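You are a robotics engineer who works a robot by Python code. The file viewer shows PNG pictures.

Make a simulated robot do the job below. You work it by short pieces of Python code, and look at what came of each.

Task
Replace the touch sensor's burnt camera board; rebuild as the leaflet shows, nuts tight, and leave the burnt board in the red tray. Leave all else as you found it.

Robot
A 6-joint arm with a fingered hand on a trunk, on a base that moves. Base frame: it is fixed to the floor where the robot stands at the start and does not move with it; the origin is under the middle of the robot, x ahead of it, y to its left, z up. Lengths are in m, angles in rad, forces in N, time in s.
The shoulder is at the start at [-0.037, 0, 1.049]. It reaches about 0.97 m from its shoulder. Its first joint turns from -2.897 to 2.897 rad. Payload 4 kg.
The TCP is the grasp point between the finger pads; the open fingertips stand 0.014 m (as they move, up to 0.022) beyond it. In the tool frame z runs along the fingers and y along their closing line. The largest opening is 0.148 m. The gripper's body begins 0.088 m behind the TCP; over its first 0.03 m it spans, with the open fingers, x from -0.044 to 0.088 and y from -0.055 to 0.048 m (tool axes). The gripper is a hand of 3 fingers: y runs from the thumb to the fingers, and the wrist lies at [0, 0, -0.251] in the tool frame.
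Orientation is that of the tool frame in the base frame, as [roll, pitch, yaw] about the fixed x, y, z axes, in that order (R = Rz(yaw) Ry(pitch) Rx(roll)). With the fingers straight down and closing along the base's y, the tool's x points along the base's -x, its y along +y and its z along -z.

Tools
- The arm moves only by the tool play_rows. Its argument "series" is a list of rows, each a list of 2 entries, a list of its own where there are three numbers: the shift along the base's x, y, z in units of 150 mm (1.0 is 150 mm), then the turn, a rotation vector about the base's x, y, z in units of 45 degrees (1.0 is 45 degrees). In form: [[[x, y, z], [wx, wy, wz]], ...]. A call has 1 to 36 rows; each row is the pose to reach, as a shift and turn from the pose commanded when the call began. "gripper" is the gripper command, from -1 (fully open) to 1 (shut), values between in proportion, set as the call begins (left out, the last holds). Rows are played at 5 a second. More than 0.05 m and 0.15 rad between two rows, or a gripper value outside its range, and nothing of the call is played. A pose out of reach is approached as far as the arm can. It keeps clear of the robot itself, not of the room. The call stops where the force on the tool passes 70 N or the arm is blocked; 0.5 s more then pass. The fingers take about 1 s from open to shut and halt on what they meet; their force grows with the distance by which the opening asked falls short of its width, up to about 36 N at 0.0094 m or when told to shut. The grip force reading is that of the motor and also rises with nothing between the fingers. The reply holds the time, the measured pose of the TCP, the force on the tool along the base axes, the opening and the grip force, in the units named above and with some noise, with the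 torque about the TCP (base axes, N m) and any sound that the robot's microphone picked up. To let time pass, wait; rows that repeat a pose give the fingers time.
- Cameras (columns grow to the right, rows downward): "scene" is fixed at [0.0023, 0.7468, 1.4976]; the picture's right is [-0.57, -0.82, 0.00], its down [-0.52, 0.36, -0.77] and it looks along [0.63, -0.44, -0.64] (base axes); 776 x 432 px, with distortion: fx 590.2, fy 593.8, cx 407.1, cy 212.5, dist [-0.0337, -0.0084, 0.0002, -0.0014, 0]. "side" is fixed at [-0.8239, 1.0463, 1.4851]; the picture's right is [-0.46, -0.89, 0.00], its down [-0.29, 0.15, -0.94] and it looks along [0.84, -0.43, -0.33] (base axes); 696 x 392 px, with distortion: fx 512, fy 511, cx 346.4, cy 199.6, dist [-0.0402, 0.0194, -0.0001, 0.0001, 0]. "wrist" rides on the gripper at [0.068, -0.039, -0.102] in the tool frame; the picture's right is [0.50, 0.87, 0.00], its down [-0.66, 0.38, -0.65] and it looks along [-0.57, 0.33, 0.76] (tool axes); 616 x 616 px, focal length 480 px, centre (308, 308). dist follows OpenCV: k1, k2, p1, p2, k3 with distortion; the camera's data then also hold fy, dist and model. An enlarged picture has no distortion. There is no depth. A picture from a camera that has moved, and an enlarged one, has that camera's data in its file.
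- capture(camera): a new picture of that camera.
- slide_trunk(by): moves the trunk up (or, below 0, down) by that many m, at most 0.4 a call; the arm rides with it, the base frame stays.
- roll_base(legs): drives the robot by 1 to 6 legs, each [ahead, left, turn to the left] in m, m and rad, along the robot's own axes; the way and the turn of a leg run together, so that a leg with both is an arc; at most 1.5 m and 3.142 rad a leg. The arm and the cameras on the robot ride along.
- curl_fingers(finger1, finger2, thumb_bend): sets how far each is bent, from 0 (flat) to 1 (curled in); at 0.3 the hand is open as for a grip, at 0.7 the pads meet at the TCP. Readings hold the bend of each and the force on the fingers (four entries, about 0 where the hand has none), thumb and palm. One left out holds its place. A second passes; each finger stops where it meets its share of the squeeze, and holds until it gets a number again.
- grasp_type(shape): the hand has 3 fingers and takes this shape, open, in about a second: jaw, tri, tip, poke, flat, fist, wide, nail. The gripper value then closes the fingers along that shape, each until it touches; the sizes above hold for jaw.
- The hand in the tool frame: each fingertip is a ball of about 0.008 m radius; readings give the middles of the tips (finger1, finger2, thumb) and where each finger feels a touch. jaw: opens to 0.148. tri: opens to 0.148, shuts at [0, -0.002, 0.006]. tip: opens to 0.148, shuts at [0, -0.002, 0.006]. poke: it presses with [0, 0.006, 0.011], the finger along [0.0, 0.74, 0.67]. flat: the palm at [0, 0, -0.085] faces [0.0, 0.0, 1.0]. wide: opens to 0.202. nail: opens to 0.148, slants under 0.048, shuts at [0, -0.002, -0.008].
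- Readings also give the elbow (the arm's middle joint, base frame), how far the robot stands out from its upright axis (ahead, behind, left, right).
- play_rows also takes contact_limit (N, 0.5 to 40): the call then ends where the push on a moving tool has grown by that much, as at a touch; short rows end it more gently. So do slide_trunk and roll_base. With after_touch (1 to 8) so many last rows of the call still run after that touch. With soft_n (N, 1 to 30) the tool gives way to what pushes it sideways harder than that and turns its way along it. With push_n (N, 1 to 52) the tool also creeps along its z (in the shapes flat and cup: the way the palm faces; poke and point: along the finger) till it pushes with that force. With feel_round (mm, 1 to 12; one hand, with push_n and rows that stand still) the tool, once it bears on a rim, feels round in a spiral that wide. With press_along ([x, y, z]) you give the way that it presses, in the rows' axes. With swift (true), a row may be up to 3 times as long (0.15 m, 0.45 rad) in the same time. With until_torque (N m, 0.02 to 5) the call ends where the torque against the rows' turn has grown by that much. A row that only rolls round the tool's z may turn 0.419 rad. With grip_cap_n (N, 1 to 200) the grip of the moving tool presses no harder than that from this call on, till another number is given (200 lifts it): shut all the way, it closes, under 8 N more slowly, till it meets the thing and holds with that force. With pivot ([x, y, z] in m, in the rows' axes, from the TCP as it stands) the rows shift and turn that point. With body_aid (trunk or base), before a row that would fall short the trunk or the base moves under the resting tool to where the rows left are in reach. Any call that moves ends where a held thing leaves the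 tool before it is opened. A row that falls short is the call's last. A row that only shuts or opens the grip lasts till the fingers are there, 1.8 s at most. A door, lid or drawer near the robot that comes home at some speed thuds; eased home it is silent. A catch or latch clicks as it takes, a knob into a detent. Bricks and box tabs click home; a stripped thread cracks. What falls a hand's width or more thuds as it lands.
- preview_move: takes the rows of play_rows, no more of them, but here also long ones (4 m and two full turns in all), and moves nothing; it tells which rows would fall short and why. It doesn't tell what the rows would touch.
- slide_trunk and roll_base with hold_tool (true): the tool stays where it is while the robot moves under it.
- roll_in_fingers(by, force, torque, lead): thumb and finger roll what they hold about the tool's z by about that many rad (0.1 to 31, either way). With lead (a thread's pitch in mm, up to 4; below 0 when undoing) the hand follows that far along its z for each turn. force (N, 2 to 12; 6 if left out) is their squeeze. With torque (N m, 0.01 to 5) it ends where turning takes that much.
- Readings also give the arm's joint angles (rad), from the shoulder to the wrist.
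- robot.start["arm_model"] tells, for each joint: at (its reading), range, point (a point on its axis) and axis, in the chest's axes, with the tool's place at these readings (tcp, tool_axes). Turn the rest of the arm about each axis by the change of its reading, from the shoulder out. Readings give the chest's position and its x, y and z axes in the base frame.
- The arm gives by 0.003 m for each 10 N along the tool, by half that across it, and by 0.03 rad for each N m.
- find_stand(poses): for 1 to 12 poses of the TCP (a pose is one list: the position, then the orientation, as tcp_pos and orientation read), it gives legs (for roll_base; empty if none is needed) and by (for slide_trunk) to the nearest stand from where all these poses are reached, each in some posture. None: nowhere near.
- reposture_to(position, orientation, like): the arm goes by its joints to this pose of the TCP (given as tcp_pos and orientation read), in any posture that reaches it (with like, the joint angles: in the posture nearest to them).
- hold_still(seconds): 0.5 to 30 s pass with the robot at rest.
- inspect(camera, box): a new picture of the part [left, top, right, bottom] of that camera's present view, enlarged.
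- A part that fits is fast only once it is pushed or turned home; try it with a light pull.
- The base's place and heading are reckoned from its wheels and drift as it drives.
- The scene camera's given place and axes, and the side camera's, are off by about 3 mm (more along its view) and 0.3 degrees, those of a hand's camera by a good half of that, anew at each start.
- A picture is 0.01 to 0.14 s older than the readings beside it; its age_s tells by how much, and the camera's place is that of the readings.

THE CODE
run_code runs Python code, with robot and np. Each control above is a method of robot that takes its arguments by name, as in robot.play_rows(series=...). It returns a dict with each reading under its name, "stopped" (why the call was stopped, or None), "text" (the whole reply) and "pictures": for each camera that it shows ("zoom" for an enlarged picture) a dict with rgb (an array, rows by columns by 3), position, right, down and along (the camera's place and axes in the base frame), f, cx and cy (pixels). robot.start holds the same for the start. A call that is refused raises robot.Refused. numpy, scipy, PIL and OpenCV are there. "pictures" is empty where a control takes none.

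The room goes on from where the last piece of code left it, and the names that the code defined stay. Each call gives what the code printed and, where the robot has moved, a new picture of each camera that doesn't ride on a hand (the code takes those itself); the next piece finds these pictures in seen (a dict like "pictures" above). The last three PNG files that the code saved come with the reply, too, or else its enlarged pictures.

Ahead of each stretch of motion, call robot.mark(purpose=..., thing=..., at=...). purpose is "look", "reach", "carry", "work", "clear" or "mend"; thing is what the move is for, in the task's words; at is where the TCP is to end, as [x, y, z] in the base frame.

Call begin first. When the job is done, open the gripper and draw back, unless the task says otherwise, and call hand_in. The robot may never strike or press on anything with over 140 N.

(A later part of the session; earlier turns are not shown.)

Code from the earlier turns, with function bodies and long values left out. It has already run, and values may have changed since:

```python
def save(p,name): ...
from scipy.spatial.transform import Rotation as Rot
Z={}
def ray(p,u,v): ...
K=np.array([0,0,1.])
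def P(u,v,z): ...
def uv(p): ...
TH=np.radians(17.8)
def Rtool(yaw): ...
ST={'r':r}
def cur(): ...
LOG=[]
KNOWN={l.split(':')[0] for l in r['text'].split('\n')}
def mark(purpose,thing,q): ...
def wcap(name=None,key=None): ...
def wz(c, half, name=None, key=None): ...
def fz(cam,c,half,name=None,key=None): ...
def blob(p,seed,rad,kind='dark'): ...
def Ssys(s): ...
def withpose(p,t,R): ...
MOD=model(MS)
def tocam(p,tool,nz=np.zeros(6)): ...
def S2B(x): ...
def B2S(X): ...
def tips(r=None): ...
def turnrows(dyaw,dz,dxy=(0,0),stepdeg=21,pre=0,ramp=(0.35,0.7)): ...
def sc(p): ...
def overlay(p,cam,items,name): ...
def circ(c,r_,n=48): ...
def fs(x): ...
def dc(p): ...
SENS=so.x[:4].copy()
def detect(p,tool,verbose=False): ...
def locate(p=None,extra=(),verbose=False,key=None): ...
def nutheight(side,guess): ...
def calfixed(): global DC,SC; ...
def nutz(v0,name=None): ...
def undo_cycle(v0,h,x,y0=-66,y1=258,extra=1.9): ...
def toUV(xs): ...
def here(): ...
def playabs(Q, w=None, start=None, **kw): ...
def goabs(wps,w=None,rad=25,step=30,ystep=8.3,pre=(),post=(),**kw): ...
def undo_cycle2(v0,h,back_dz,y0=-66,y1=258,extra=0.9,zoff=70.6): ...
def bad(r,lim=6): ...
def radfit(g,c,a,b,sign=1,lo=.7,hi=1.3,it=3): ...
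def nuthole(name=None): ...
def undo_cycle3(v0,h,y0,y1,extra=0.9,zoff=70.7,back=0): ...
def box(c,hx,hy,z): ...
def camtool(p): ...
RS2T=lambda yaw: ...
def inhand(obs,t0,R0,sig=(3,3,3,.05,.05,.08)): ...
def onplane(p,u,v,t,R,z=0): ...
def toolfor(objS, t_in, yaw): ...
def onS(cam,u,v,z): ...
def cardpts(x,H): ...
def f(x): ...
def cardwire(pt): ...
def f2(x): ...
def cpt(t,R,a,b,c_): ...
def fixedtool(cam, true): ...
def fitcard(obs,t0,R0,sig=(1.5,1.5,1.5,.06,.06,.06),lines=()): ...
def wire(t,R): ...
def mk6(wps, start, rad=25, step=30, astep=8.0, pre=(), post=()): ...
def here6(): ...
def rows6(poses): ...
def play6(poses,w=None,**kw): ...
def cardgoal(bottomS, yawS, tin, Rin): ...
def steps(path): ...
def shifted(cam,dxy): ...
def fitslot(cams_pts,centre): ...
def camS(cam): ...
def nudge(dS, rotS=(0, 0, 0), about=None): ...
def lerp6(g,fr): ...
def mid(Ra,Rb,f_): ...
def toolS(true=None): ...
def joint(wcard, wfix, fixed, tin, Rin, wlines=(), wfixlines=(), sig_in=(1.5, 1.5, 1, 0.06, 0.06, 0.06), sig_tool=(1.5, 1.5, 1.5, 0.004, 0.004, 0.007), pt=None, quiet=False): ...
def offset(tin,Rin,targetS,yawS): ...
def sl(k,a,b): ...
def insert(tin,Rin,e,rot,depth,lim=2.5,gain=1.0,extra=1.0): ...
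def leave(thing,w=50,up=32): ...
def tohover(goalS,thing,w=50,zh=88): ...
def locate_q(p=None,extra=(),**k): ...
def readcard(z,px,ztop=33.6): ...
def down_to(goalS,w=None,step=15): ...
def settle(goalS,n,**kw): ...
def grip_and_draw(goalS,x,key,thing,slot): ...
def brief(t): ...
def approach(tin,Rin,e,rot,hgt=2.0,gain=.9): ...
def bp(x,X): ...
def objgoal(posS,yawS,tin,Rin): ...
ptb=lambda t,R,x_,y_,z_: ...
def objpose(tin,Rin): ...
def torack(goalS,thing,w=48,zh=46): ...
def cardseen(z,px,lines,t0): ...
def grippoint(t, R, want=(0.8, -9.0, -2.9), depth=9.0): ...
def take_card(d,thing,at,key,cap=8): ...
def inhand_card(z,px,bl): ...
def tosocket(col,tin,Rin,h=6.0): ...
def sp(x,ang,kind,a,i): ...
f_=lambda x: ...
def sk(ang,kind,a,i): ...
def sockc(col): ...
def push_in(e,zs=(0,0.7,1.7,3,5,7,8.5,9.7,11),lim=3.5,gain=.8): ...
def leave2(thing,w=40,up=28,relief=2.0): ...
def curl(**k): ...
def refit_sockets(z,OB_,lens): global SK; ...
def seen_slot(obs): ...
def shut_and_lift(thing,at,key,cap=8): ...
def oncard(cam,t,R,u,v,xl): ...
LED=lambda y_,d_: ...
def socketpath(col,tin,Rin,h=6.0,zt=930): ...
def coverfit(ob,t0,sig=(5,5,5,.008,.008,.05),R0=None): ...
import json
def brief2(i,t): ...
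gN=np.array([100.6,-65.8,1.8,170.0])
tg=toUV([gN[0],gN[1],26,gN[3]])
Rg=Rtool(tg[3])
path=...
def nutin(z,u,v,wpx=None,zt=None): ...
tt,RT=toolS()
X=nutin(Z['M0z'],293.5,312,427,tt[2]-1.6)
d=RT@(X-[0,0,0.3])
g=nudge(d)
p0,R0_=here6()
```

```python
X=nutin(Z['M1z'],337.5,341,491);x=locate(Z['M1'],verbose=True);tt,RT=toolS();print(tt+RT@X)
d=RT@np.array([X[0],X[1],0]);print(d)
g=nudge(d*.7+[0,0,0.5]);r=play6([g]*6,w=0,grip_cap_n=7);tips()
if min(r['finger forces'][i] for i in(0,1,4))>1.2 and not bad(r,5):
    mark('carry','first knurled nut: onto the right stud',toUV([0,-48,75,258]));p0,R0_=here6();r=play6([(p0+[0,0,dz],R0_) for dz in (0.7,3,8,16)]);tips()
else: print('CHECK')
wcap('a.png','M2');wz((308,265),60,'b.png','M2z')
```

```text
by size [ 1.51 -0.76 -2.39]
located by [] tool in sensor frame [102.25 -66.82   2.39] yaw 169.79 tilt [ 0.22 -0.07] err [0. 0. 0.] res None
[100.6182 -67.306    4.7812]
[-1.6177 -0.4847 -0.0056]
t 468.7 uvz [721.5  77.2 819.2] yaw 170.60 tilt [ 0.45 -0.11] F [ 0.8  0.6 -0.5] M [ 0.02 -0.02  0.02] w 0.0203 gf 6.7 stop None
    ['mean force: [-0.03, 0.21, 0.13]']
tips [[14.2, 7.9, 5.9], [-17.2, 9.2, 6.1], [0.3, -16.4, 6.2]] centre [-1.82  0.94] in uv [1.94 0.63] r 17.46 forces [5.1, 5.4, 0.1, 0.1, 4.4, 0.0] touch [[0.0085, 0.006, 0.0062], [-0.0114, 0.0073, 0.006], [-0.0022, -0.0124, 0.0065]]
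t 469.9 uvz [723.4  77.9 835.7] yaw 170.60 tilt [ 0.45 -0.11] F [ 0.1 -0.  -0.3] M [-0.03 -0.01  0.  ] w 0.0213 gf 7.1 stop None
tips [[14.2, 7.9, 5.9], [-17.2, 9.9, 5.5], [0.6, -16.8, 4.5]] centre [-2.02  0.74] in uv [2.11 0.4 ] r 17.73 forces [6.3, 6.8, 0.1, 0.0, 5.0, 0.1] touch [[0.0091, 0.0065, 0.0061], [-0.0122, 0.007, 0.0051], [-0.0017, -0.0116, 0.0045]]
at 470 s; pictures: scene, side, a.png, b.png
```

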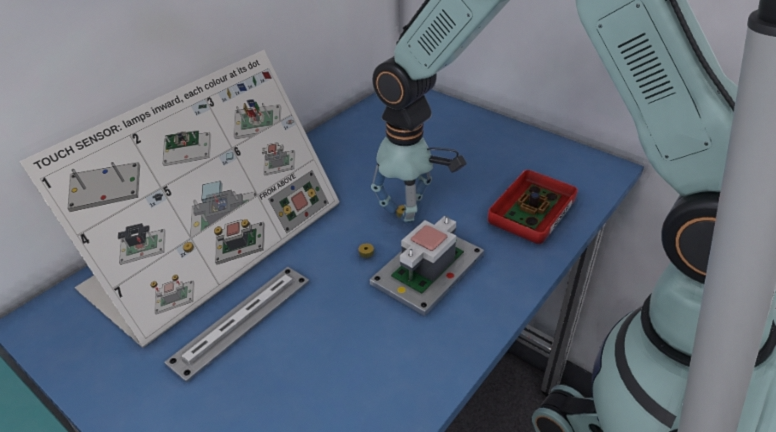

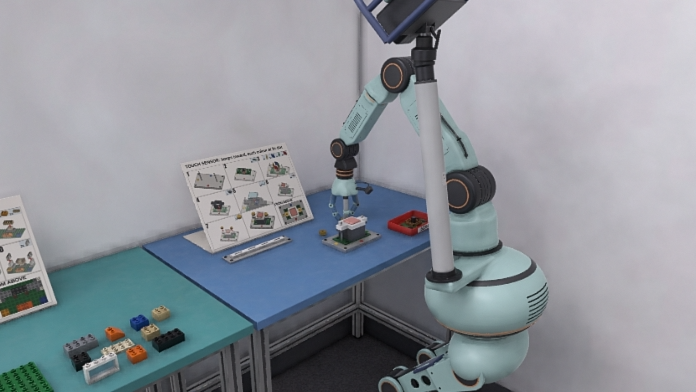

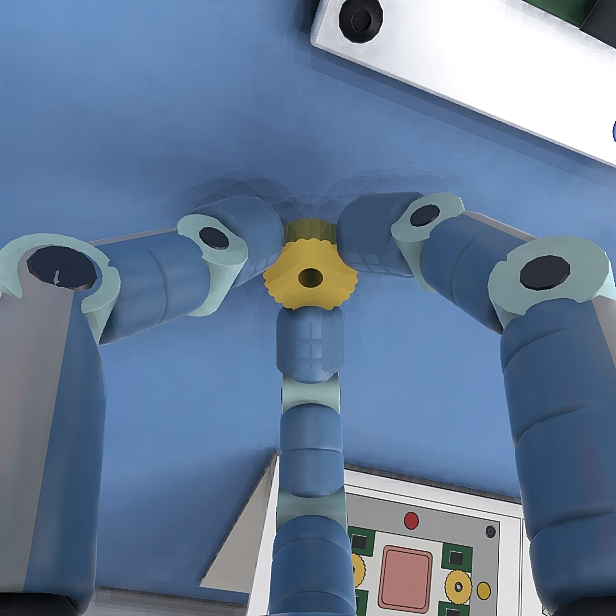

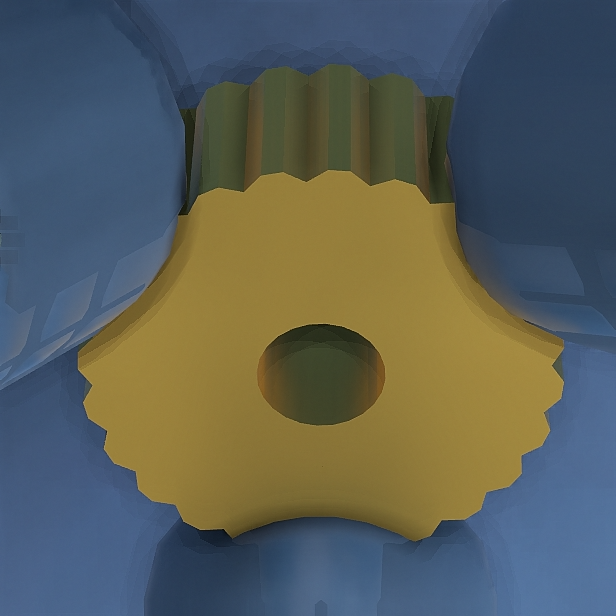

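```python
X1=nutin(Z['M2z'],321,374,487);X=nutin(Z['M2z'],321,374,None,0.3)
tM=np.array([-1.2,0.3,0.2]);tM=X.copy()
def nutgoal(v0,ztop,yaw,tin):
    R=Rtool(yaw+SENS[3]);return uv(S2B([0,v0,ztop])-R@tin/1000)*1000,R
g=nutgoal(-48,69+15+5,256,tM);p0,R0_=here6()
path=mk6([(p0+[-6,0,62],mid(R0_,g[1],.3)),(g[0]+[40,-6,16],mid(R0_,g[1],.7)),(g[0]+[0,0,13],g[1]),g],(p0,R0_),rad=20,step=24,astep=7.6)
print(np.array([B2S(P(*(p_[0]/1000))) for p_ in path]).round(0));print(robot.preview_move(series=rows6(path))['text'].split('\n')[0])
r=play6(path);tips()
wcap('a.png','M3');x=locate(verbose=True);wz((308,265),60,None,'M3z');fz('side',(622,95,892),10,'c.png','M3d');fz('scene',(622,95,890),16,'b.png','M3s')
```

```text
by size [-0.55 -0.54 -2.67]
by height [-2.49  0.6   0.3 ]
[[100. -67.  27.]
 [ 99. -67.  43.]
 [ 97. -67.  60.]
 [ 93. -67.  75.]
 [ 85. -65.  84.]
 [ 74. -63.  90.]
 [ 62. -61.  95.]
 [ 51. -59. 100.]
 [ 41. -57. 103.]
 [ 28. -55. 104.]
 [ 17. -53. 104.]
 [  8. -52. 102.]
 [  0. -51.  97.]
 [ -0. -51.  89.]]
every row is in reach
t 473.2 uvz [621.5  92.8 906.8] yaw 256.83 tilt [-0.13  0.09] F [ 0.2  0.3 -1.2] M [-0.01  0.03  0.  ] w 0.0207 gf 7.0 stop None
tips [[14.2, 7.9, 5.9], [-16.8, 9.1, 4.9], [0.6, -16.8, 4.5]] centre [-1.61  0.51] in uv [-0.13  1.68] r 17.45 forces [5.7, 7.2, 0.0, 0.1, 5.0, 0.1] touch [[0.009, 0.006, 0.006], [-0.0122, 0.007, 0.0052], [-0.0013, -0.0125, 0.005]]
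green [0.5 2.9] [1.   0.99] True
blue [2.6 6.8] [1.46 1.9 ] False
scrFR [0.  2.8] [1.01 1.  ] True
scrBL [0.1 0.9] [1.03 1.  ] True
scrBR [1.1 2.6] [1.02 1.  ] True
located by ['green', 'scrFR', 'scrBL', 'scrBR'] tool in sensor frame [ -0.51 -51.54  91.07] yaw 256.17 tilt [-0.1   0.09] err [ 0.4  -0.87 -0.02] res 0.5
at 473 s; pictures: scene, side, a.png, c.png, b.png
```

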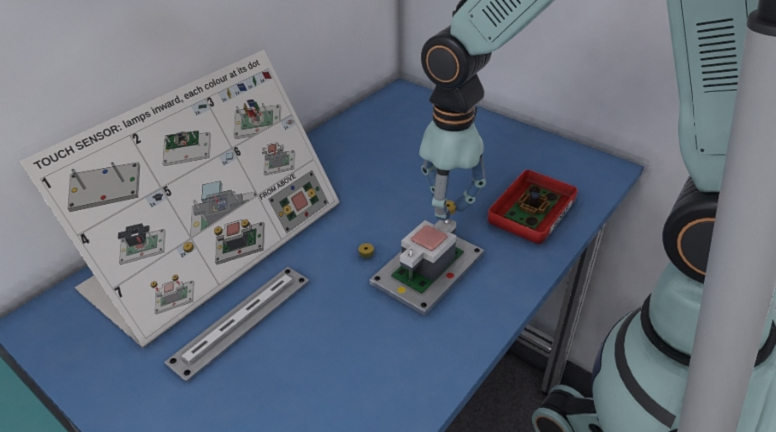

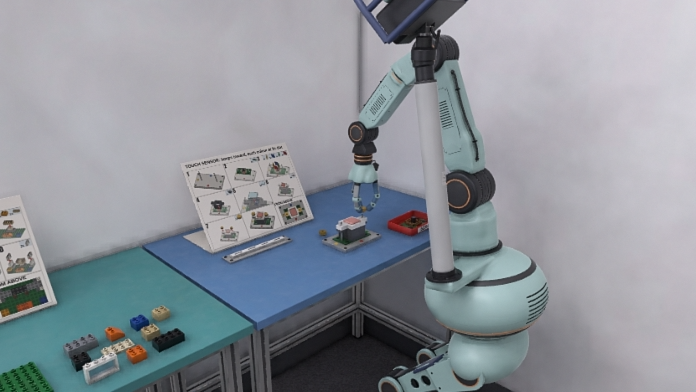

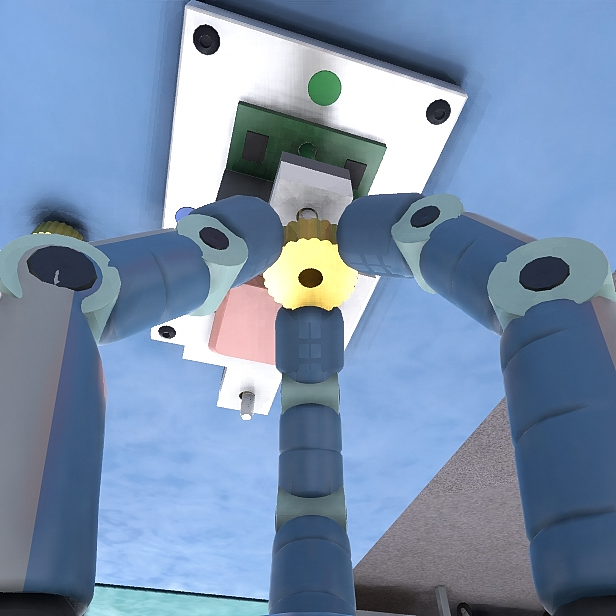

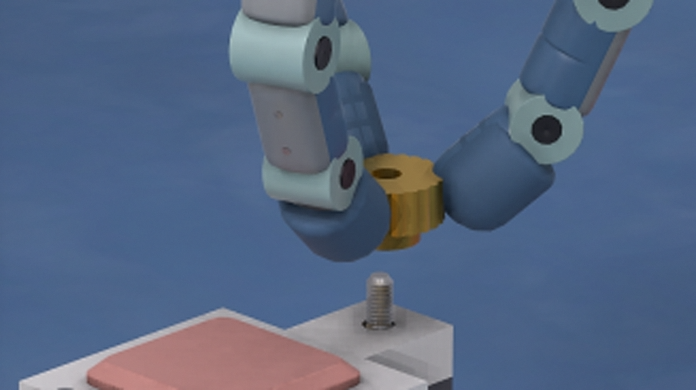

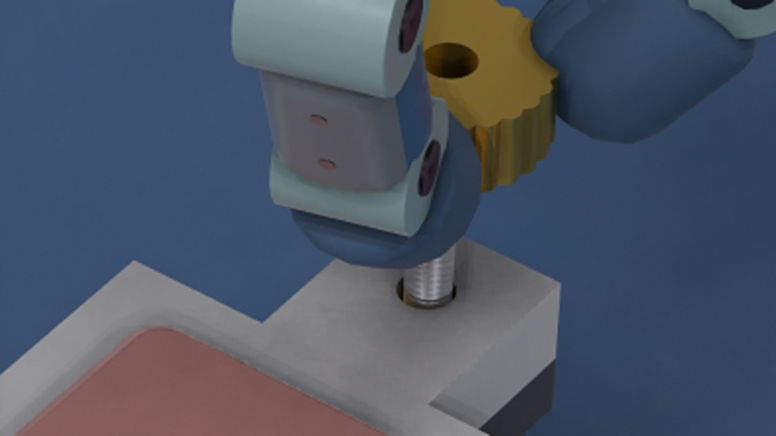

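```python
def nuthole_px(z,seed,rad=60):
    u,v,sz=blob(z,seed,rad,'dark');return u-.5,v-.5
pf=Z['M3'];zz=Z['M3z'];u_,v_=nuthole_px(zz,(321,374));print(u_,v_)
wf=[(p_,MOD[n],u-.5,v-.5,sg) for p_,n,u,v,sg in detect(pf,pf['tool'])]
RM=RS2T(256)
ptn=lambda t,R,x_,y_,z_: t+R@np.array([x_,y_,-15.*z_],float)
tM,RM=joint([(zz,(0,0,0),u_,v_,1.5)],wf,
 [(camS(dc(Z['M3d'])),[((0,-48,69),379,274),((0,-48,56.55),379,325)],[((0,0,0),387,173)],1.5),
  (camS(sc(Z['M3s'])),[((0,-48,56.55),429,291)],[((0,0,0),451,60)],1.5)],tM,RM,pt=ptn,sig_in=(2,2,3,.001,.001,.001))
print(tM)
def nutoff(v0):
    tt,RT=toolS();b=tt+RT@ptn(tM,RM,0,0,1)-[0,v0,69];print('collar rel. stud tip',b.round(2));return b
e=nutoff(-48)
```

```text
321.1648635864258 374.43309783935547
tool err [ 0.15 -0.45  0.02] [-0.   -0.04  0.08] in-hand change [ 0.42 -0.24 -0.68] [-0. -0. -0.] foot sd [0.19 0.22 0.25] 
 res [ 0.   0.  -0.  -0.5 -0.1  0.3 -0.   0.   0.   0.4 -0.1  0.   0.3 -1.2 -0.   0.5 -0.3  0.5 -0.  -0.1 -0.1  0.3  0.1 -0.3]
[-2.066   0.369  -0.3756]
collar rel. stud tip [-0.43 -1.43  7.48]
at 473 s; pictures: none, as the robot has not moved
```

```python
g=nudge((-e[0]*.8,-e[1]*.8,1.8-e[2]));r=play6(lerp6(g,(.4,.8,1)))
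wcap(None,'M4');x=locate();e=nutoff(-48)
if np.abs(e[:2]).max()<1.3:
    g=nudge((-e[0]*.8,-e[1]*.8,0))
    r=play6([(g[0]-[0,0,dz],g[1]) for dz in (0.6,1.8,3.3,5,7,9,11,12.5,14)],contact_limit=3);tips()
    wcap('a.png','M5');x=locate();e=nutoff(-48)
fz('side',(622,95,885),10,'c.png','M5d');fz('scene',(622,95,885),16,'b.png','M5s')
```

```text
t 474.2 uvz [621.8  93.8 900.1] yaw 256.83 tilt [-0.13  0.09] F [ 0.4 -0.5 -0.7] M [-0.04  0.    0.02] w 0.0207 gf 6.9 stop None
located by ['green', 'scrFR', 'scrBL', 'scrBR'] tool in sensor frame [ -0.11 -50.46  84.6 ] yaw 256.12 tilt [-0.1   0.06] err [ 0.47 -0.74  0.21] res 0.5
collar rel. stud tip [ 0.   -0.36  0.98]
t 476.3 uvz [623.1  93.6 891.5] yaw 256.83 tilt [-0.13  0.09] F [ 0.8 -0.6 -0.7] M [-0.03 -0.03  0.02] w 0.0213 gf 7.5 stop stopped in row 8: the force on the tool changed by as much as was asked; the commanded pose now lies on the row's line, as far along as the tool got
    ["stopped in row 8: the force on the tool changed by as much as was asked; the commanded pose now lies on the row's line, as far along as the tool got"]
tips [[14.2, 7.9, 5.9], [-16.8, 9.1, 4.9], [0.6, -16.8, 4.5]] centre [-1.61  0.51] in uv [-0.13  1.68] r 17.45 forces [5.6, 6.9, 0.0, 0.1, 5.3, 0.0] touch [[0.009, 0.006, 0.0057], [-0.0129, 0.0069, 0.0053], [-0.0015, -0.0117, 0.0046]]
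located by ['green', 'scrFR', 'scrBL', 'scrBR'] tool in sensor frame [ -0.02 -49.99  75.27] yaw 256.13 tilt [-0.16  0.03] err [-0.75 -0.06 -0.52] res 0.6
collar rel. stud tip [ 0.07  0.11 -8.35]
at 476 s; pictures: scene, side, a.png, c.png, b.png
```

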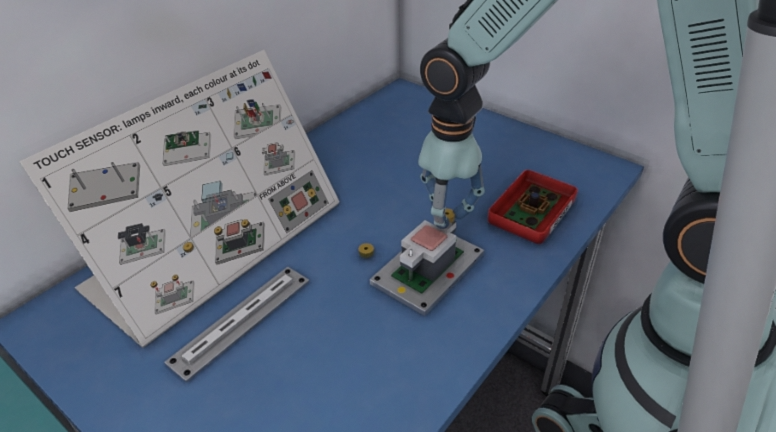

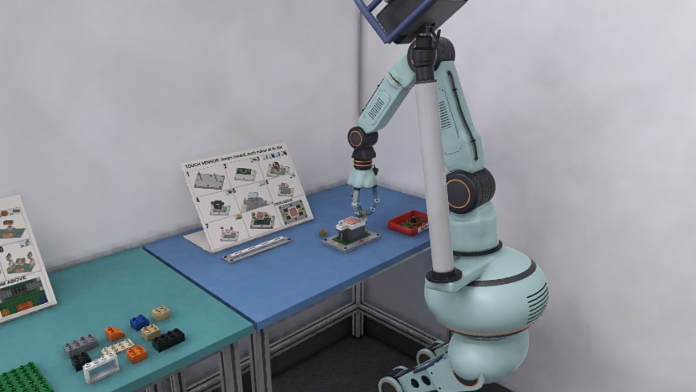

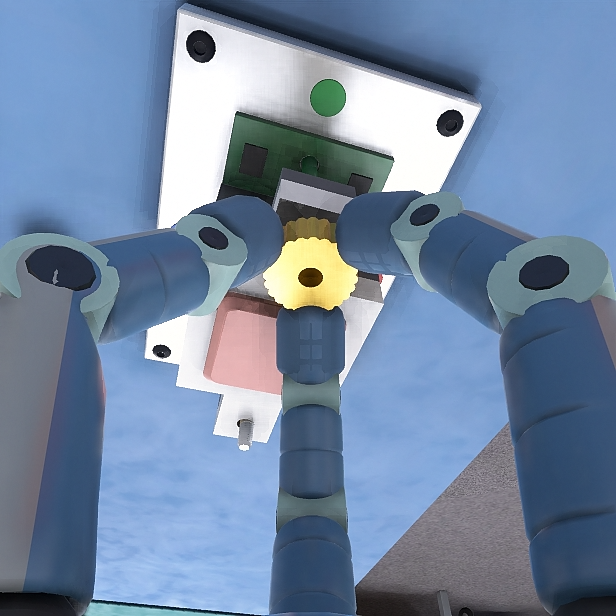

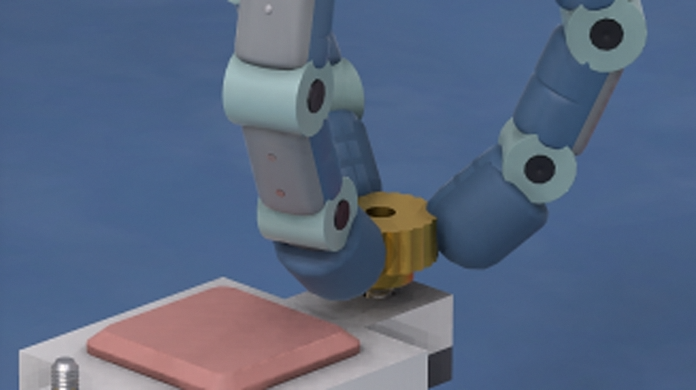

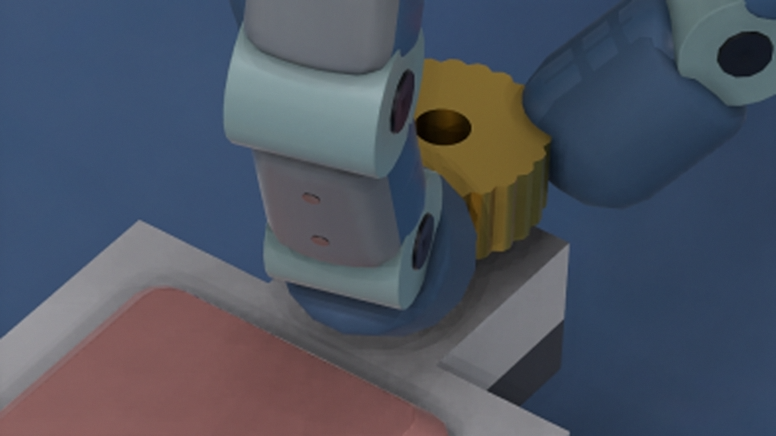

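```python
def spin(dyaw,dz,pivot_t=(0,0),pre=(),stepdeg=21,ramp=(0.35,0.7),shift=(0,0,0),hump=0):
    # rows turning about a point of the tool (tool xy, mm); pre: list of (fraction of shift) rows before the turn
    sp=list(ramp);n=max(0,int(np.ceil(abs(dyaw)/stepdeg-sum(ramp)-1.1)));sp=np.array(sp+[1]*n+[0.7,0.4]);fr=np.cumsum(sp)/sp.sum()
    p0,R0_=here6();a=R0_@np.r_[pivot_t[0],pivot_t[1],0];o,Rs=Ssys(SENS);sh=uv(Rs@np.array(shift,float))
    out=[(p0+sh*f_,R0_) for f_ in pre]
    for f_ in fr:
        dR=Rot.from_rotvec(K*np.radians(dyaw*f_)).as_matrix()
        out.append((p0+sh+uv(a-dR@a)+[0,0,dz*f_+hump*np.sin(np.pi*f_)**.5*(f_<.999)],dR@R0_))
    return out
mark('work','first knurled nut: screw on',toUV([0,-48,71.5,-66]))
rows=spin(-66-here()[3],-0.9,tM[:2],pre=(1,),shift=(0,0,-0.9))
try:
    r=play6(rows);tips()
    wcap('a.png','M6');x=locate();h=nutz(-48,'b.png');e=nutoff(-48)
except robot.Refused as ex: print('refused',ex)
```

```text
t 480.6 uvz [623.4  94.4 890.8] yaw 293.96 tilt [ 0.02 -0.12] F [-0.6  0.8 -0.1] M [0.   0.   0.01] w 0.0211 gf 6.8 stop None
tips [[14.2, 7.9, 5.9], [-18.2, 10.1, 6.4], [0.6, -16.8, 4.5]] centre [-2.54  1.02] in uv [-1.97  1.91] r 18.1 forces [5.8, 6.9, 0.0, 0.0, 4.3, 0.0] touch [[0.0079, 0.0073, 0.0074], [-0.0128, 0.0066, 0.0056], [-0.0021, -0.0111, 0.0046]]
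located by ['green', 'blue'] tool in sensor frame [  1.84 -50.23  74.49] yaw -66.49 tilt [ 0.05 -0.14] err [ 0.88 -1.04 -0.6 ] res 0.2
   nut risen 2.86 side -0.17 mm px [298.2 306.1] [127.3 100.1   0.2]
collar rel. stud tip [ 0.69 -0.52 -9.14]
at 481 s; pictures: scene, side, a.png, b.png
```

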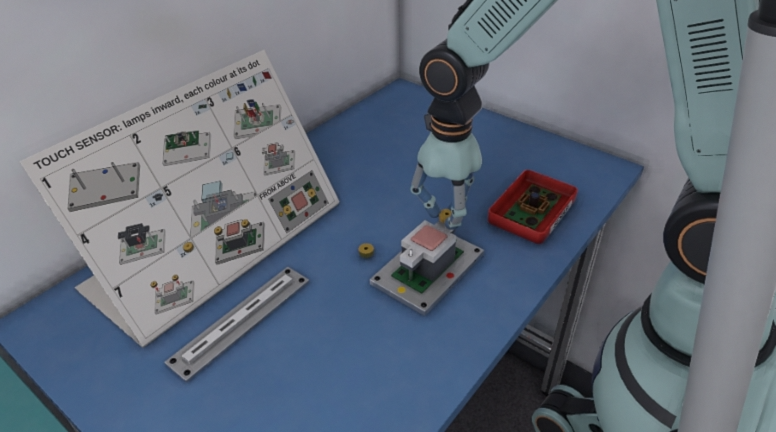

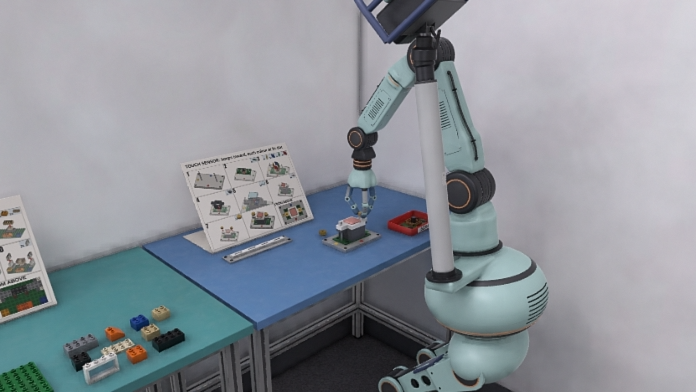

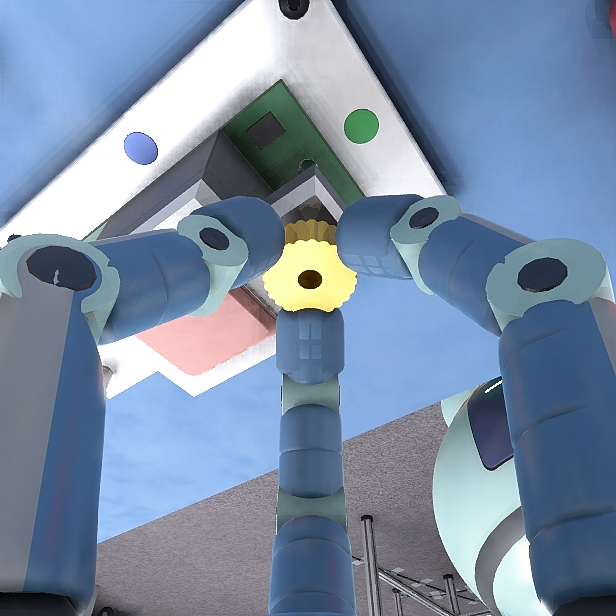

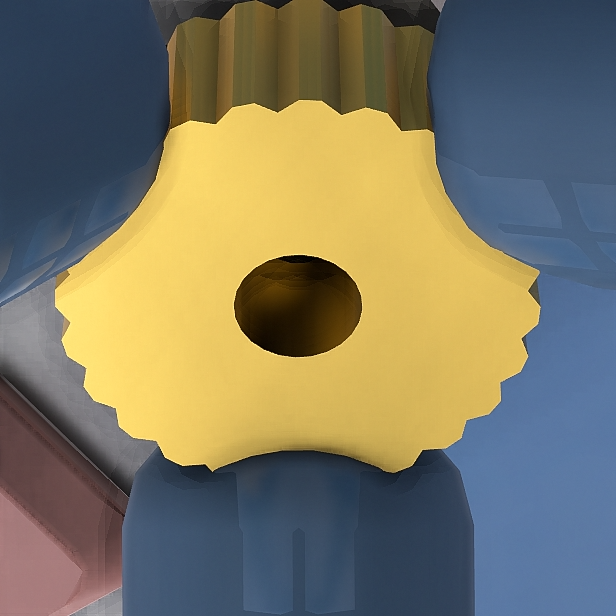

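```python
def wind_back(v0,h,y0,w=32,hump=2.2,ztcp=None):
    x=np.r_[toolS()[0]];zt=71.6+h-0.1 if ztcp is None else ztcp
    r=play6(spin(y0-here()[3],zt-x[2],pre=(.4,.9),shift=((0-x[0])*.85,(v0-x[1])*.85,0),hump=hump),w=w)
    wcap();x=locate()
    if bad(r,3) or max(r['finger forces'])>2: print('CHECK');tips();return None
    return x
def screw(v0,h,y1,x,dz=-0.9,ut=0.16):
    d=np.array([(0-x[0])*.7,(v0-x[1])*.7,(71.6+h-0.1-x[2])*.8])
    r=play6(spin(y1-here()[3],dz,pre=(.6,1,1),shift=d),w=19.5,grip_cap_n=7,until_torque=ut);tips()
    wcap('a.png');x=locate();h2=nutz(v0,'b.png');return h2
x=wind_back(-48,3.0,258)
if x is not None:
    h=nutz(-48);h=screw(-48,3.0,-66,x)
```

```text
t 485.6 uvz [622.9  97.4 889.1] yaw 257.92 tilt [ 0.02 -0.06] F [ 0.7 -0.1 -0.4] M [-0.03 -0.02  0.02] w 0.0314 gf 0.1 stop None
located by ['green', 'scrFR', 'scrBL', 'scrBR'] tool in sensor frame [ -0.45 -47.39  73.71] yaw 256.22 tilt [ 0.02 -0.03] err [-0.98 -1.33  0.31] res 0.5
   nut risen 3.26 side -0.13 mm px [307.6 265.4] [130.3 103.9   0.2]
t 490.7 uvz [622.7  96.2 889.3] yaw 294.47 tilt [-0.03 -0.01] F [ 1.7  0.9 -0.3] M [ 0.01 -0.03  0.04] w 0.0222 gf 7.0 stop None
tips [[15.9, 9.2, 4.4], [-15.9, 9.3, 5.3], [-0.5, -17.8, 5.9]] centre [-0.03  0.39] in uv [-0.37 -0.14] r 18.2 forces [4.5, 3.8, 0.0, 0.0, 6.6, 0.0] touch [[0.0102, 0.007, 0.0057], [-0.0094, 0.0076, 0.0047], [0.0006, -0.0121, 0.0065]]
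located by ['green', 'blue', 'scrBL'] tool in sensor frame [  0.3  -47.57  73.33] yaw -65.70 tilt [-0.13 -0.24] err [-0.05 -0.29 -0.27] res 2.7
   nut risen 2.34 side -0.40 mm px [317.5 270.1] [129.2 102.4   0.2]
at 491 s; pictures: scene, side, a.png, b.png
```

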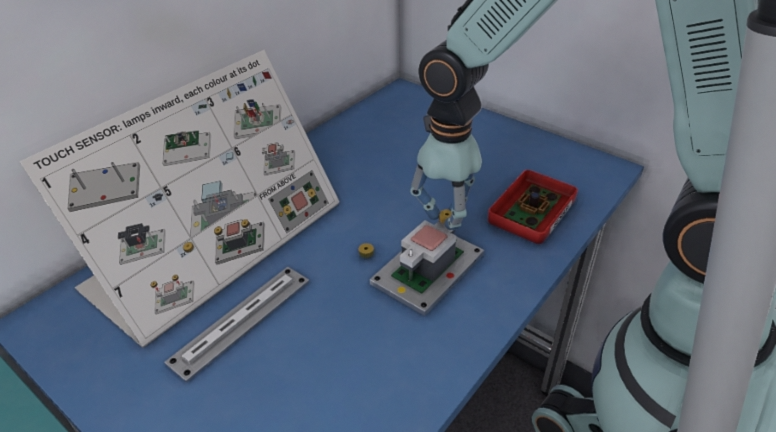

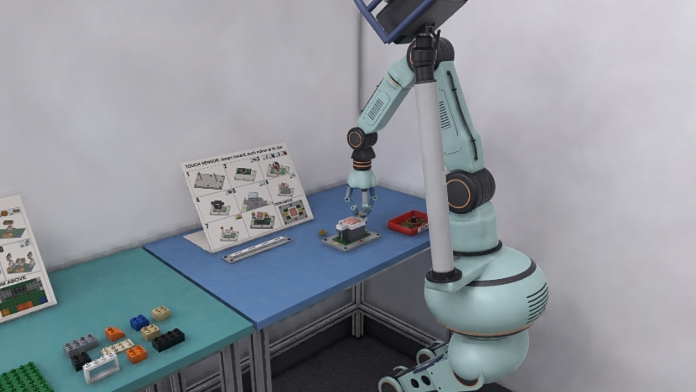

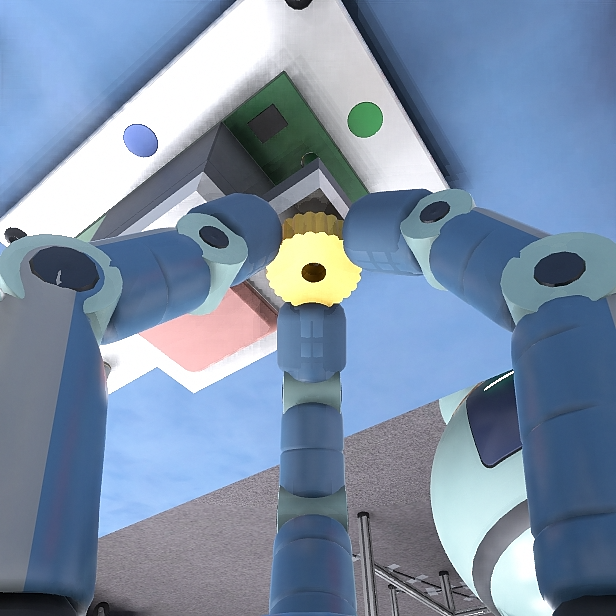

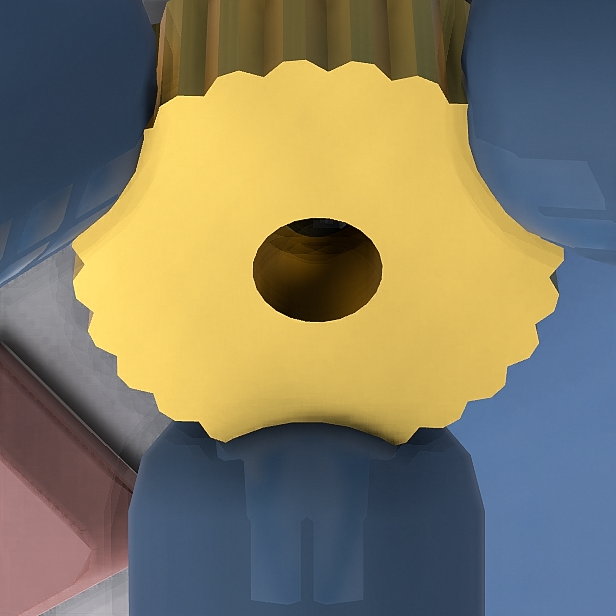

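```python
for hh_ in (2.35,1.45):
    x=wind_back(-48,hh_,258)
    if x is None: break
    h=nutz(-48);h=screw(-48,hh_,-66,x)
    if ST['r']['stopped'] or bad(ST['r']): break
```

```text
t 495.8 uvz [622.7  94.9 890.4] yaw 257.92 tilt [-0.18 -0.14] F [ 0.6 -0.1 -0.1] M [ 0.02 -0.05 -0.03] w 0.0303 gf 0.0 stop None
located by ['green', 'scrFR', 'scrBL', 'scrBR'] tool in sensor frame [ -0.25 -48.14  74.2 ] yaw 257.00 tilt [-0.19 -0.14] err [-0.58  0.5  -0.5 ] res 0.5
   nut risen 2.32 side -0.17 mm px [306.1 261.1] [128.7 103.    0.2]
t 500.7 uvz [621.9  96.4 887.4] yaw 293.67 tilt [-0.19 -0.08] F [ 0.2 -0.4  0.2] M [ 0.   -0.03  0.02] w 0.0217 gf 7.7 stop None
tips [[14.8, 8.1, 6.1], [-15.8, 7.5, 6.0], [-0.3, -17.3, 4.9]] centre [-0.35 -0.08] in uv [-0.06  0.35] r 17.22 forces [6.9, 5.3, 0.1, 0.1, 6.0, 0.0] touch [[0.0114, 0.0058, 0.0059], [-0.0097, 0.0073, 0.006], [0.0003, -0.0131, 0.0043]]
located by ['green', 'blue'] tool in sensor frame [ -0.51 -48.23  72.48] yaw -66.79 tilt [-0.16 -0.08] err [-0.06 -1.1   0.78] res 0.2
   nut risen 1.22 side -0.16 mm px [302.5 262.9] [129.  103.2   0.2]
t 505.7 uvz [623.   96.8 889.6] yaw 258.20 tilt [ 0.17 -0.21] F [-0.2  0.1 -0.2] M [0.03 0.01 0.03] w 0.032 gf 0.0 stop None
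located by ['green', 'scrFR', 'scrBL', 'scrBR'] tool in sensor frame [  0.53 -47.78  73.57] yaw 256.64 tilt [ 0.15 -0.23] err [-0.09 -1.03 -0.32] res 0.5
   nut risen 1.56 side -0.03 mm px [325.4 257.7] [128.4 103.3   0.3]
t 510.9 uvz [621.9  96.1 889.1] yaw 294.19 tilt [-0.06 -0.09] F [-1.   0.6 -0.1] M [0.01 0.04 0.01] w 0.0238 gf 5.2 stop None
tips [[15.6, 8.8, 5.0], [-16.0, 9.2, 6.2], [1.1, -17.7, 6.0]] centre [-0.31  0.29] in uv [-0.39  0.16] r 18.04 forces [3.3, 3.8, 0.0, 0.1, 2.8, 0.0] touch [[0.0113, 0.0049, 0.0055], [-0.0104, 0.0066, 0.0055], [0.0012, -0.0122, 0.0044]]
located by ['green', 'blue'] tool in sensor frame [  0.13 -48.5   72.01] yaw -66.35 tilt [-0.05 -0.13] err [ 0.58 -1.05 -1.38] res 0.2
   nut risen 0.06 side -0.14 mm px [306.  265.6] [128.4 103.7   0.3]
at 511 s; pictures: scene, side, a.png, b.png
```

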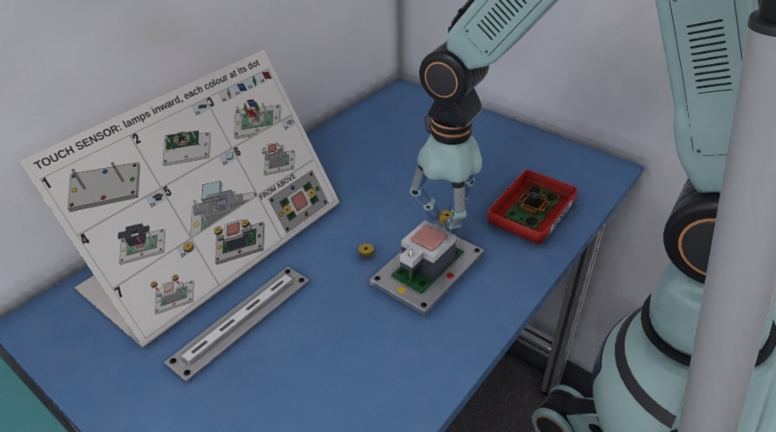

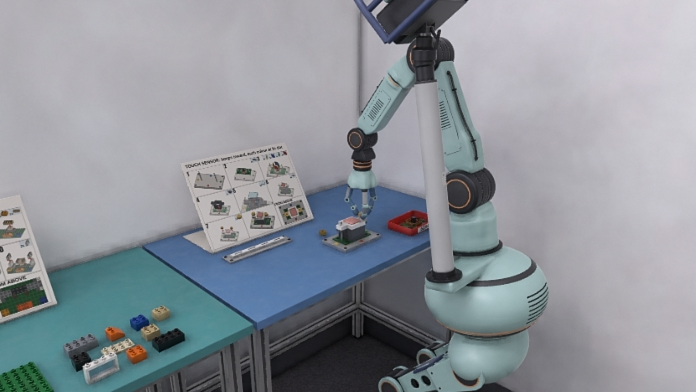

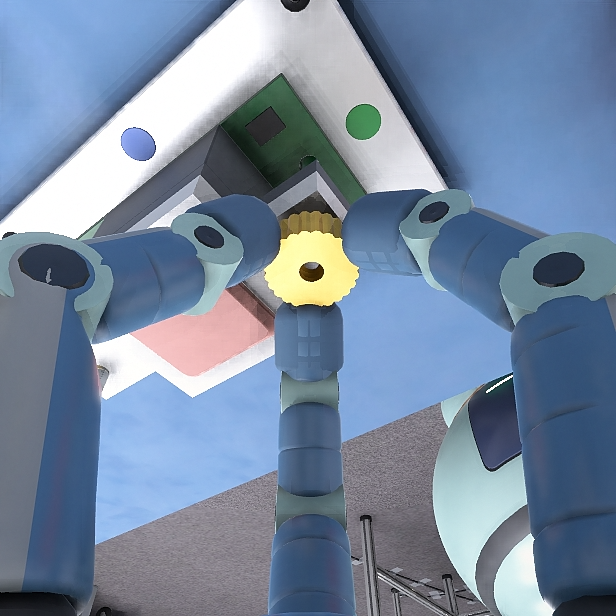

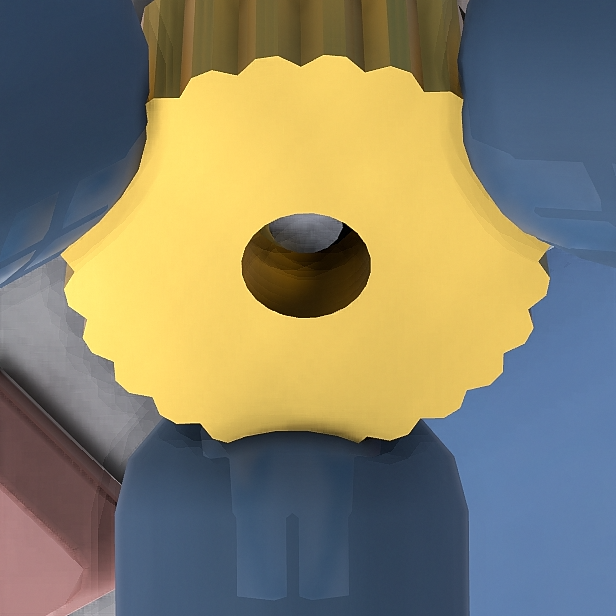

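```python
x=wind_back(-48,0.5,258)
if x is not None:
    h=nutz(-48)
    d=np.array([(0-x[0])*.7,(-48-x[1])*.7,(71.6+0.4-x[2])*.8])
    rows=spin(-280,-0.5,pre=(.6,1,1),shift=d,stepdeg=15)
    r=play6(rows,w=19.5,grip_cap_n=7,until_torque=0.12);tips();print(r['text'])
    wcap('a.png');x=locate();h=nutz(-48,'b.png')
```

```text
t 515.9 uvz [621.9  96.  889.5] yaw 258.09 tilt [-0.07 -0.16] F [ 0.9 -0.1  0.2] M [-0.03 -0.01  0.01] w 0.0313 gf 0.2 stop None
located by ['green', 'scrFR', 'scrBL', 'scrBR'] tool in sensor frame [ -0.34 -48.15  72.  ] yaw 257.30 tilt [-0.09 -0.28] err [ 0.14 -0.61 -1.79] res 0.5
   nut risen 0.48 side -0.06 mm px [306.7 264.8] [128.7 103.9   0.3]
t 521.5 uvz [622.6  94.7 886.4] yaw 337.85 tilt [-0.05  0.18] F [-1.4 -0.4  0.7] M [-0.03 -0.01  0.07] w 0.0223 gf 6.9 stop None
tips [[15.8, 8.6, 5.0], [-16.2, 8.7, 5.6], [0.0, -17.7, 5.3]] centre [-0.23  0.33] in uv [-0.33 -0.22] r 18.03 forces [4.6, 5.4, 0.0, 0.1, 5.8, 0.0] touch [[0.0123, 0.0051, 0.005], [-0.0109, 0.0058, 0.0053], [-0.0001, -0.0115, 0.0059]]
t: 521.5
tcp_pos: [0.5638, 0.2805, 0.8864]
orientation: [-3.139, 0.002, -0.076]
contact_force: [-1.2, -0.8, 0.7]
moment: [-0.02, -0.02, 0.07]
gripper_width: 0.0223
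gripper_force: 6.9
shape: tip
bend: [0.65, 0.65, 0.64]
finger forces: [4.6, 5.4, 0.0, 0.1, 5.8, 0.0]
fingertips: [[0.0158, 0.0086, 0.005], [-0.0162, 0.0087, 0.0056], [0.0, -0.0177, 0.0053]]
touch: [[0.0123, 0.0051, 0.005], [-0.0109, 0.0058, 0.0053], [-0.0001, -0.0115, 0.0059]]
joint angles: [-0.063, 0.108, 0.0, 2.234, -0.014, 0.621, 2.047]
elbow: [0.3511, 0.1904, 1.3965]
joints allow a turn about the tool's z of: [0.873, -5.061]
trunk travel left (down, up): [-0.2, 0.117]
robot x, y, heading: [0.2537, 0.1519, 0.326]
stands out: [0.444, 0.309, 0.347, 0.26]
chest position: [0.1878, 0.1309, 1.0549]
chest axes: [[0.9326, 0.3135, -0.1788], [-0.3186, 0.9479, 0.0], [0.1695, 0.057, 0.9839]]
located by ['green', 'scrBR'] tool in sensor frame [  0.2  -48.38  70.77] yaw -22.34 tilt [-0.07  0.2 ] err [0.04 0.43 0.08] res 0.5
   nut risen -1.10 side -0.16 mm px [304.1 262.4] [128.2 104.1   0.2]
at 522 s; pictures: scene, side, a.png, b.png
```

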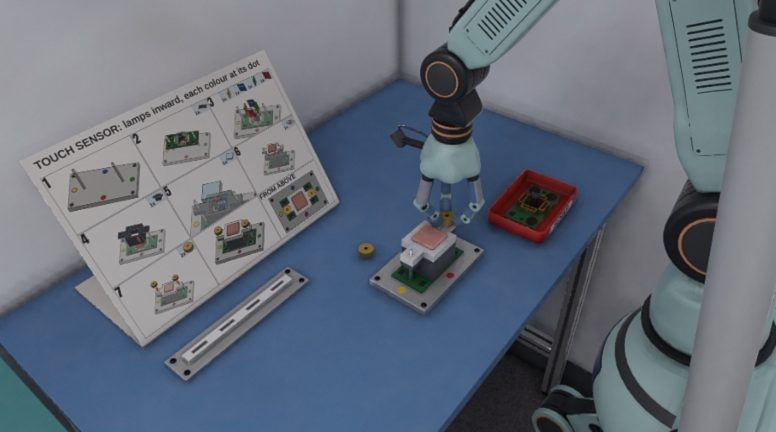

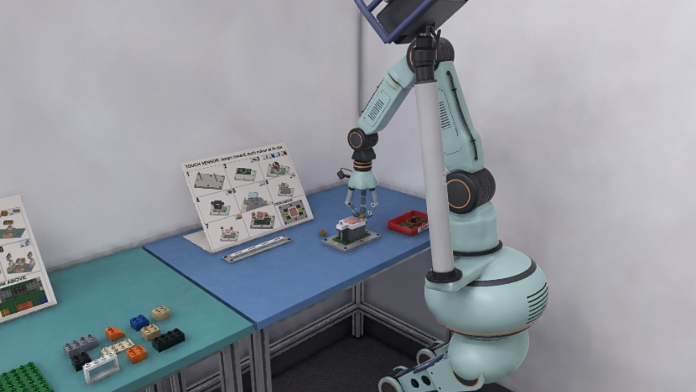

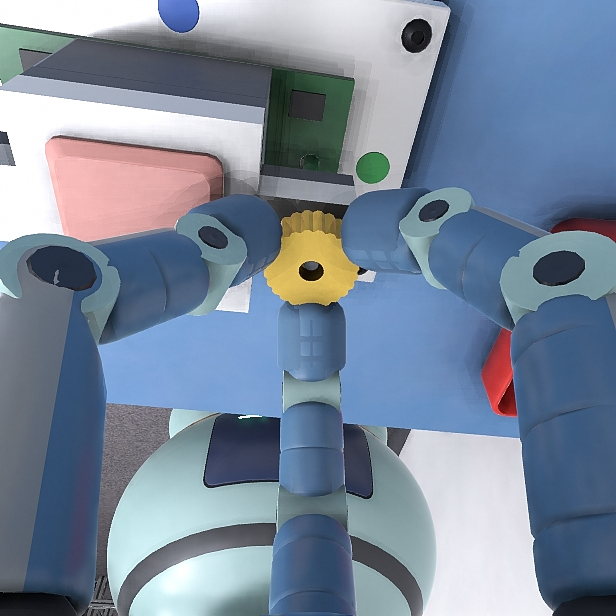

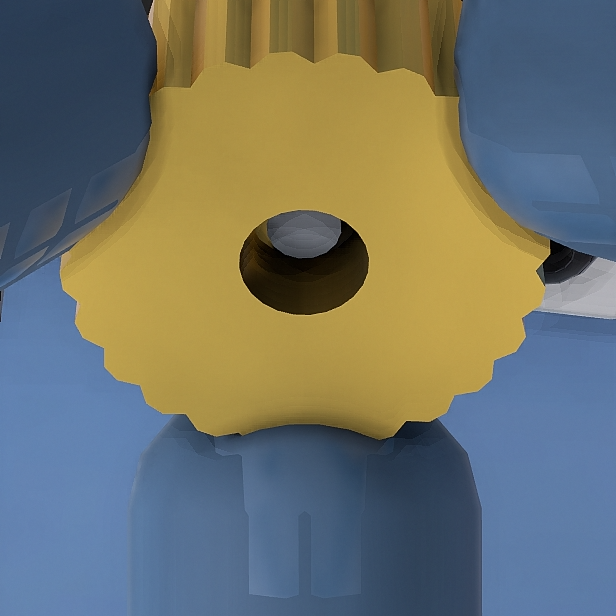

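```python
for k in('w4R','w5R','w6R','w7R','w8R'): print(k,toolS(Z[k]['tool'])[0].round(1) if 'tool' in Z[k] else None,Z[k]['f'])
save(Z['w5R'],'a.png'); fz('side',(622,95,880),8,'c.png','M7d')
```

```text
w4R [ -2.8 -47.5  97.8] 2110.5
w5R [ -3.2 -48.9  75.1] 1343.1
w6R [ -0.7 -55.2  81.7] 1343.1
w7R [ -0.5 -46.4  72.8] 1343.1
w8R [ -0.8 -47.4  72.1] 1343.1
at 522 s; pictures: a.png, c.png
```

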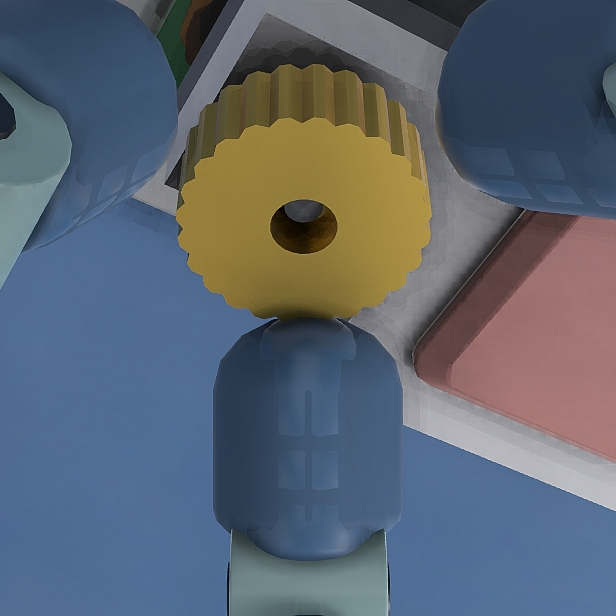

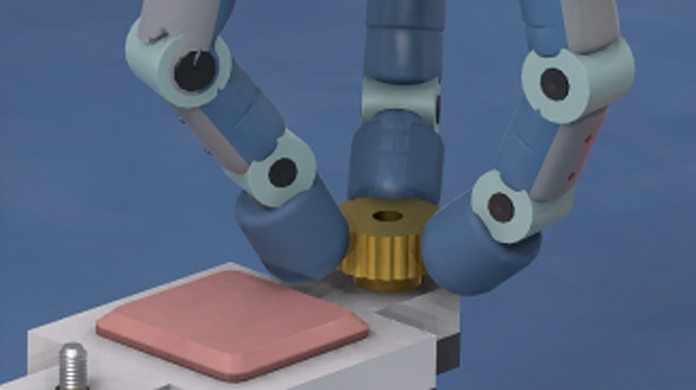

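```python
mark('work','first knurled nut: tighten',toUV([0,-48,71,-66]))
p0,R0_=here6()
r=play6([(p0+[0,0,.3],R0_)]*3,w=0,grip_cap_n=20);tips()
def creep(n,step,ut):
    p0,R0_=here6()
    return play6([(p0,Rot.from_rotvec(K*np.radians(-step*(i+1))).as_matrix()@R0_) for i in range(n)],until_torque=ut)
r=creep(10,4.4,0.36);tips();print(r['text'].split('\n')[-1])
wcap('a.png');x=locate();h=nutz(-48,'b.png')
```

```text
t 522.3 uvz [622.7  95.1 886.2] yaw 338.02 tilt [0.03 0.08] F [-2.3 -1.3 -0.1] M [0.04 0.03 0.03] w 0.022 gf 19.8 stop None
    ['mean force: [-1.3, -1.16, 0.15]']
tips [[15.3, 9.0, 5.2], [-14.8, 9.6, 4.6], [-0.7, -15.8, 5.0]] centre [0.09 1.25] in uv [-0.39 -1.19] r 17.07 forces [15.6, 17.1, 0.0, 0.1, 17.3, 0.0] touch [[0.0097, 0.0061, 0.0056], [-0.0108, 0.0065, 0.005], [0.0003, -0.0107, 0.0046]]
t 525.1 uvz [622.5  97.2 888.3] yaw 294.24 tilt [0.04 0.14] F [ 0.7 -1.2 -2.5] M [ 0.   -0.02  0.12] w 0.0218 gf 20.1 stop None
tips [[16.0, 8.3, 5.1], [-15.4, 5.8, 3.8], [-0.7, -15.8, 5.0]] centre [0.78 1.01] in uv [-0.6  -1.13] r 16.88 forces [18.5, 13.4, 0.0, 0.1, 16.5, 0.0] touch [[0.0123, 0.0046, 0.004], [-0.0102, 0.0053, 0.0042], [0.0007, -0.0114, 0.0053]]
chest axes: [[0.9326, 0.3134, -0.1791], [-0.3186, 0.9479, 0.0], [0.1698, 0.0571, 0.9838]]
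located by ['green', 'blue'] tool in sensor frame [  0.14 -47.37  71.02] yaw -66.54 tilt [0.02 0.09] err [ 0.02 -1.   -1.58] res 0.2
   nut risen -0.60 side -0.23 mm px [322. 259.] [128.7 104.4   0.3]
at 525 s; pictures: scene, side, a.png, b.png
```

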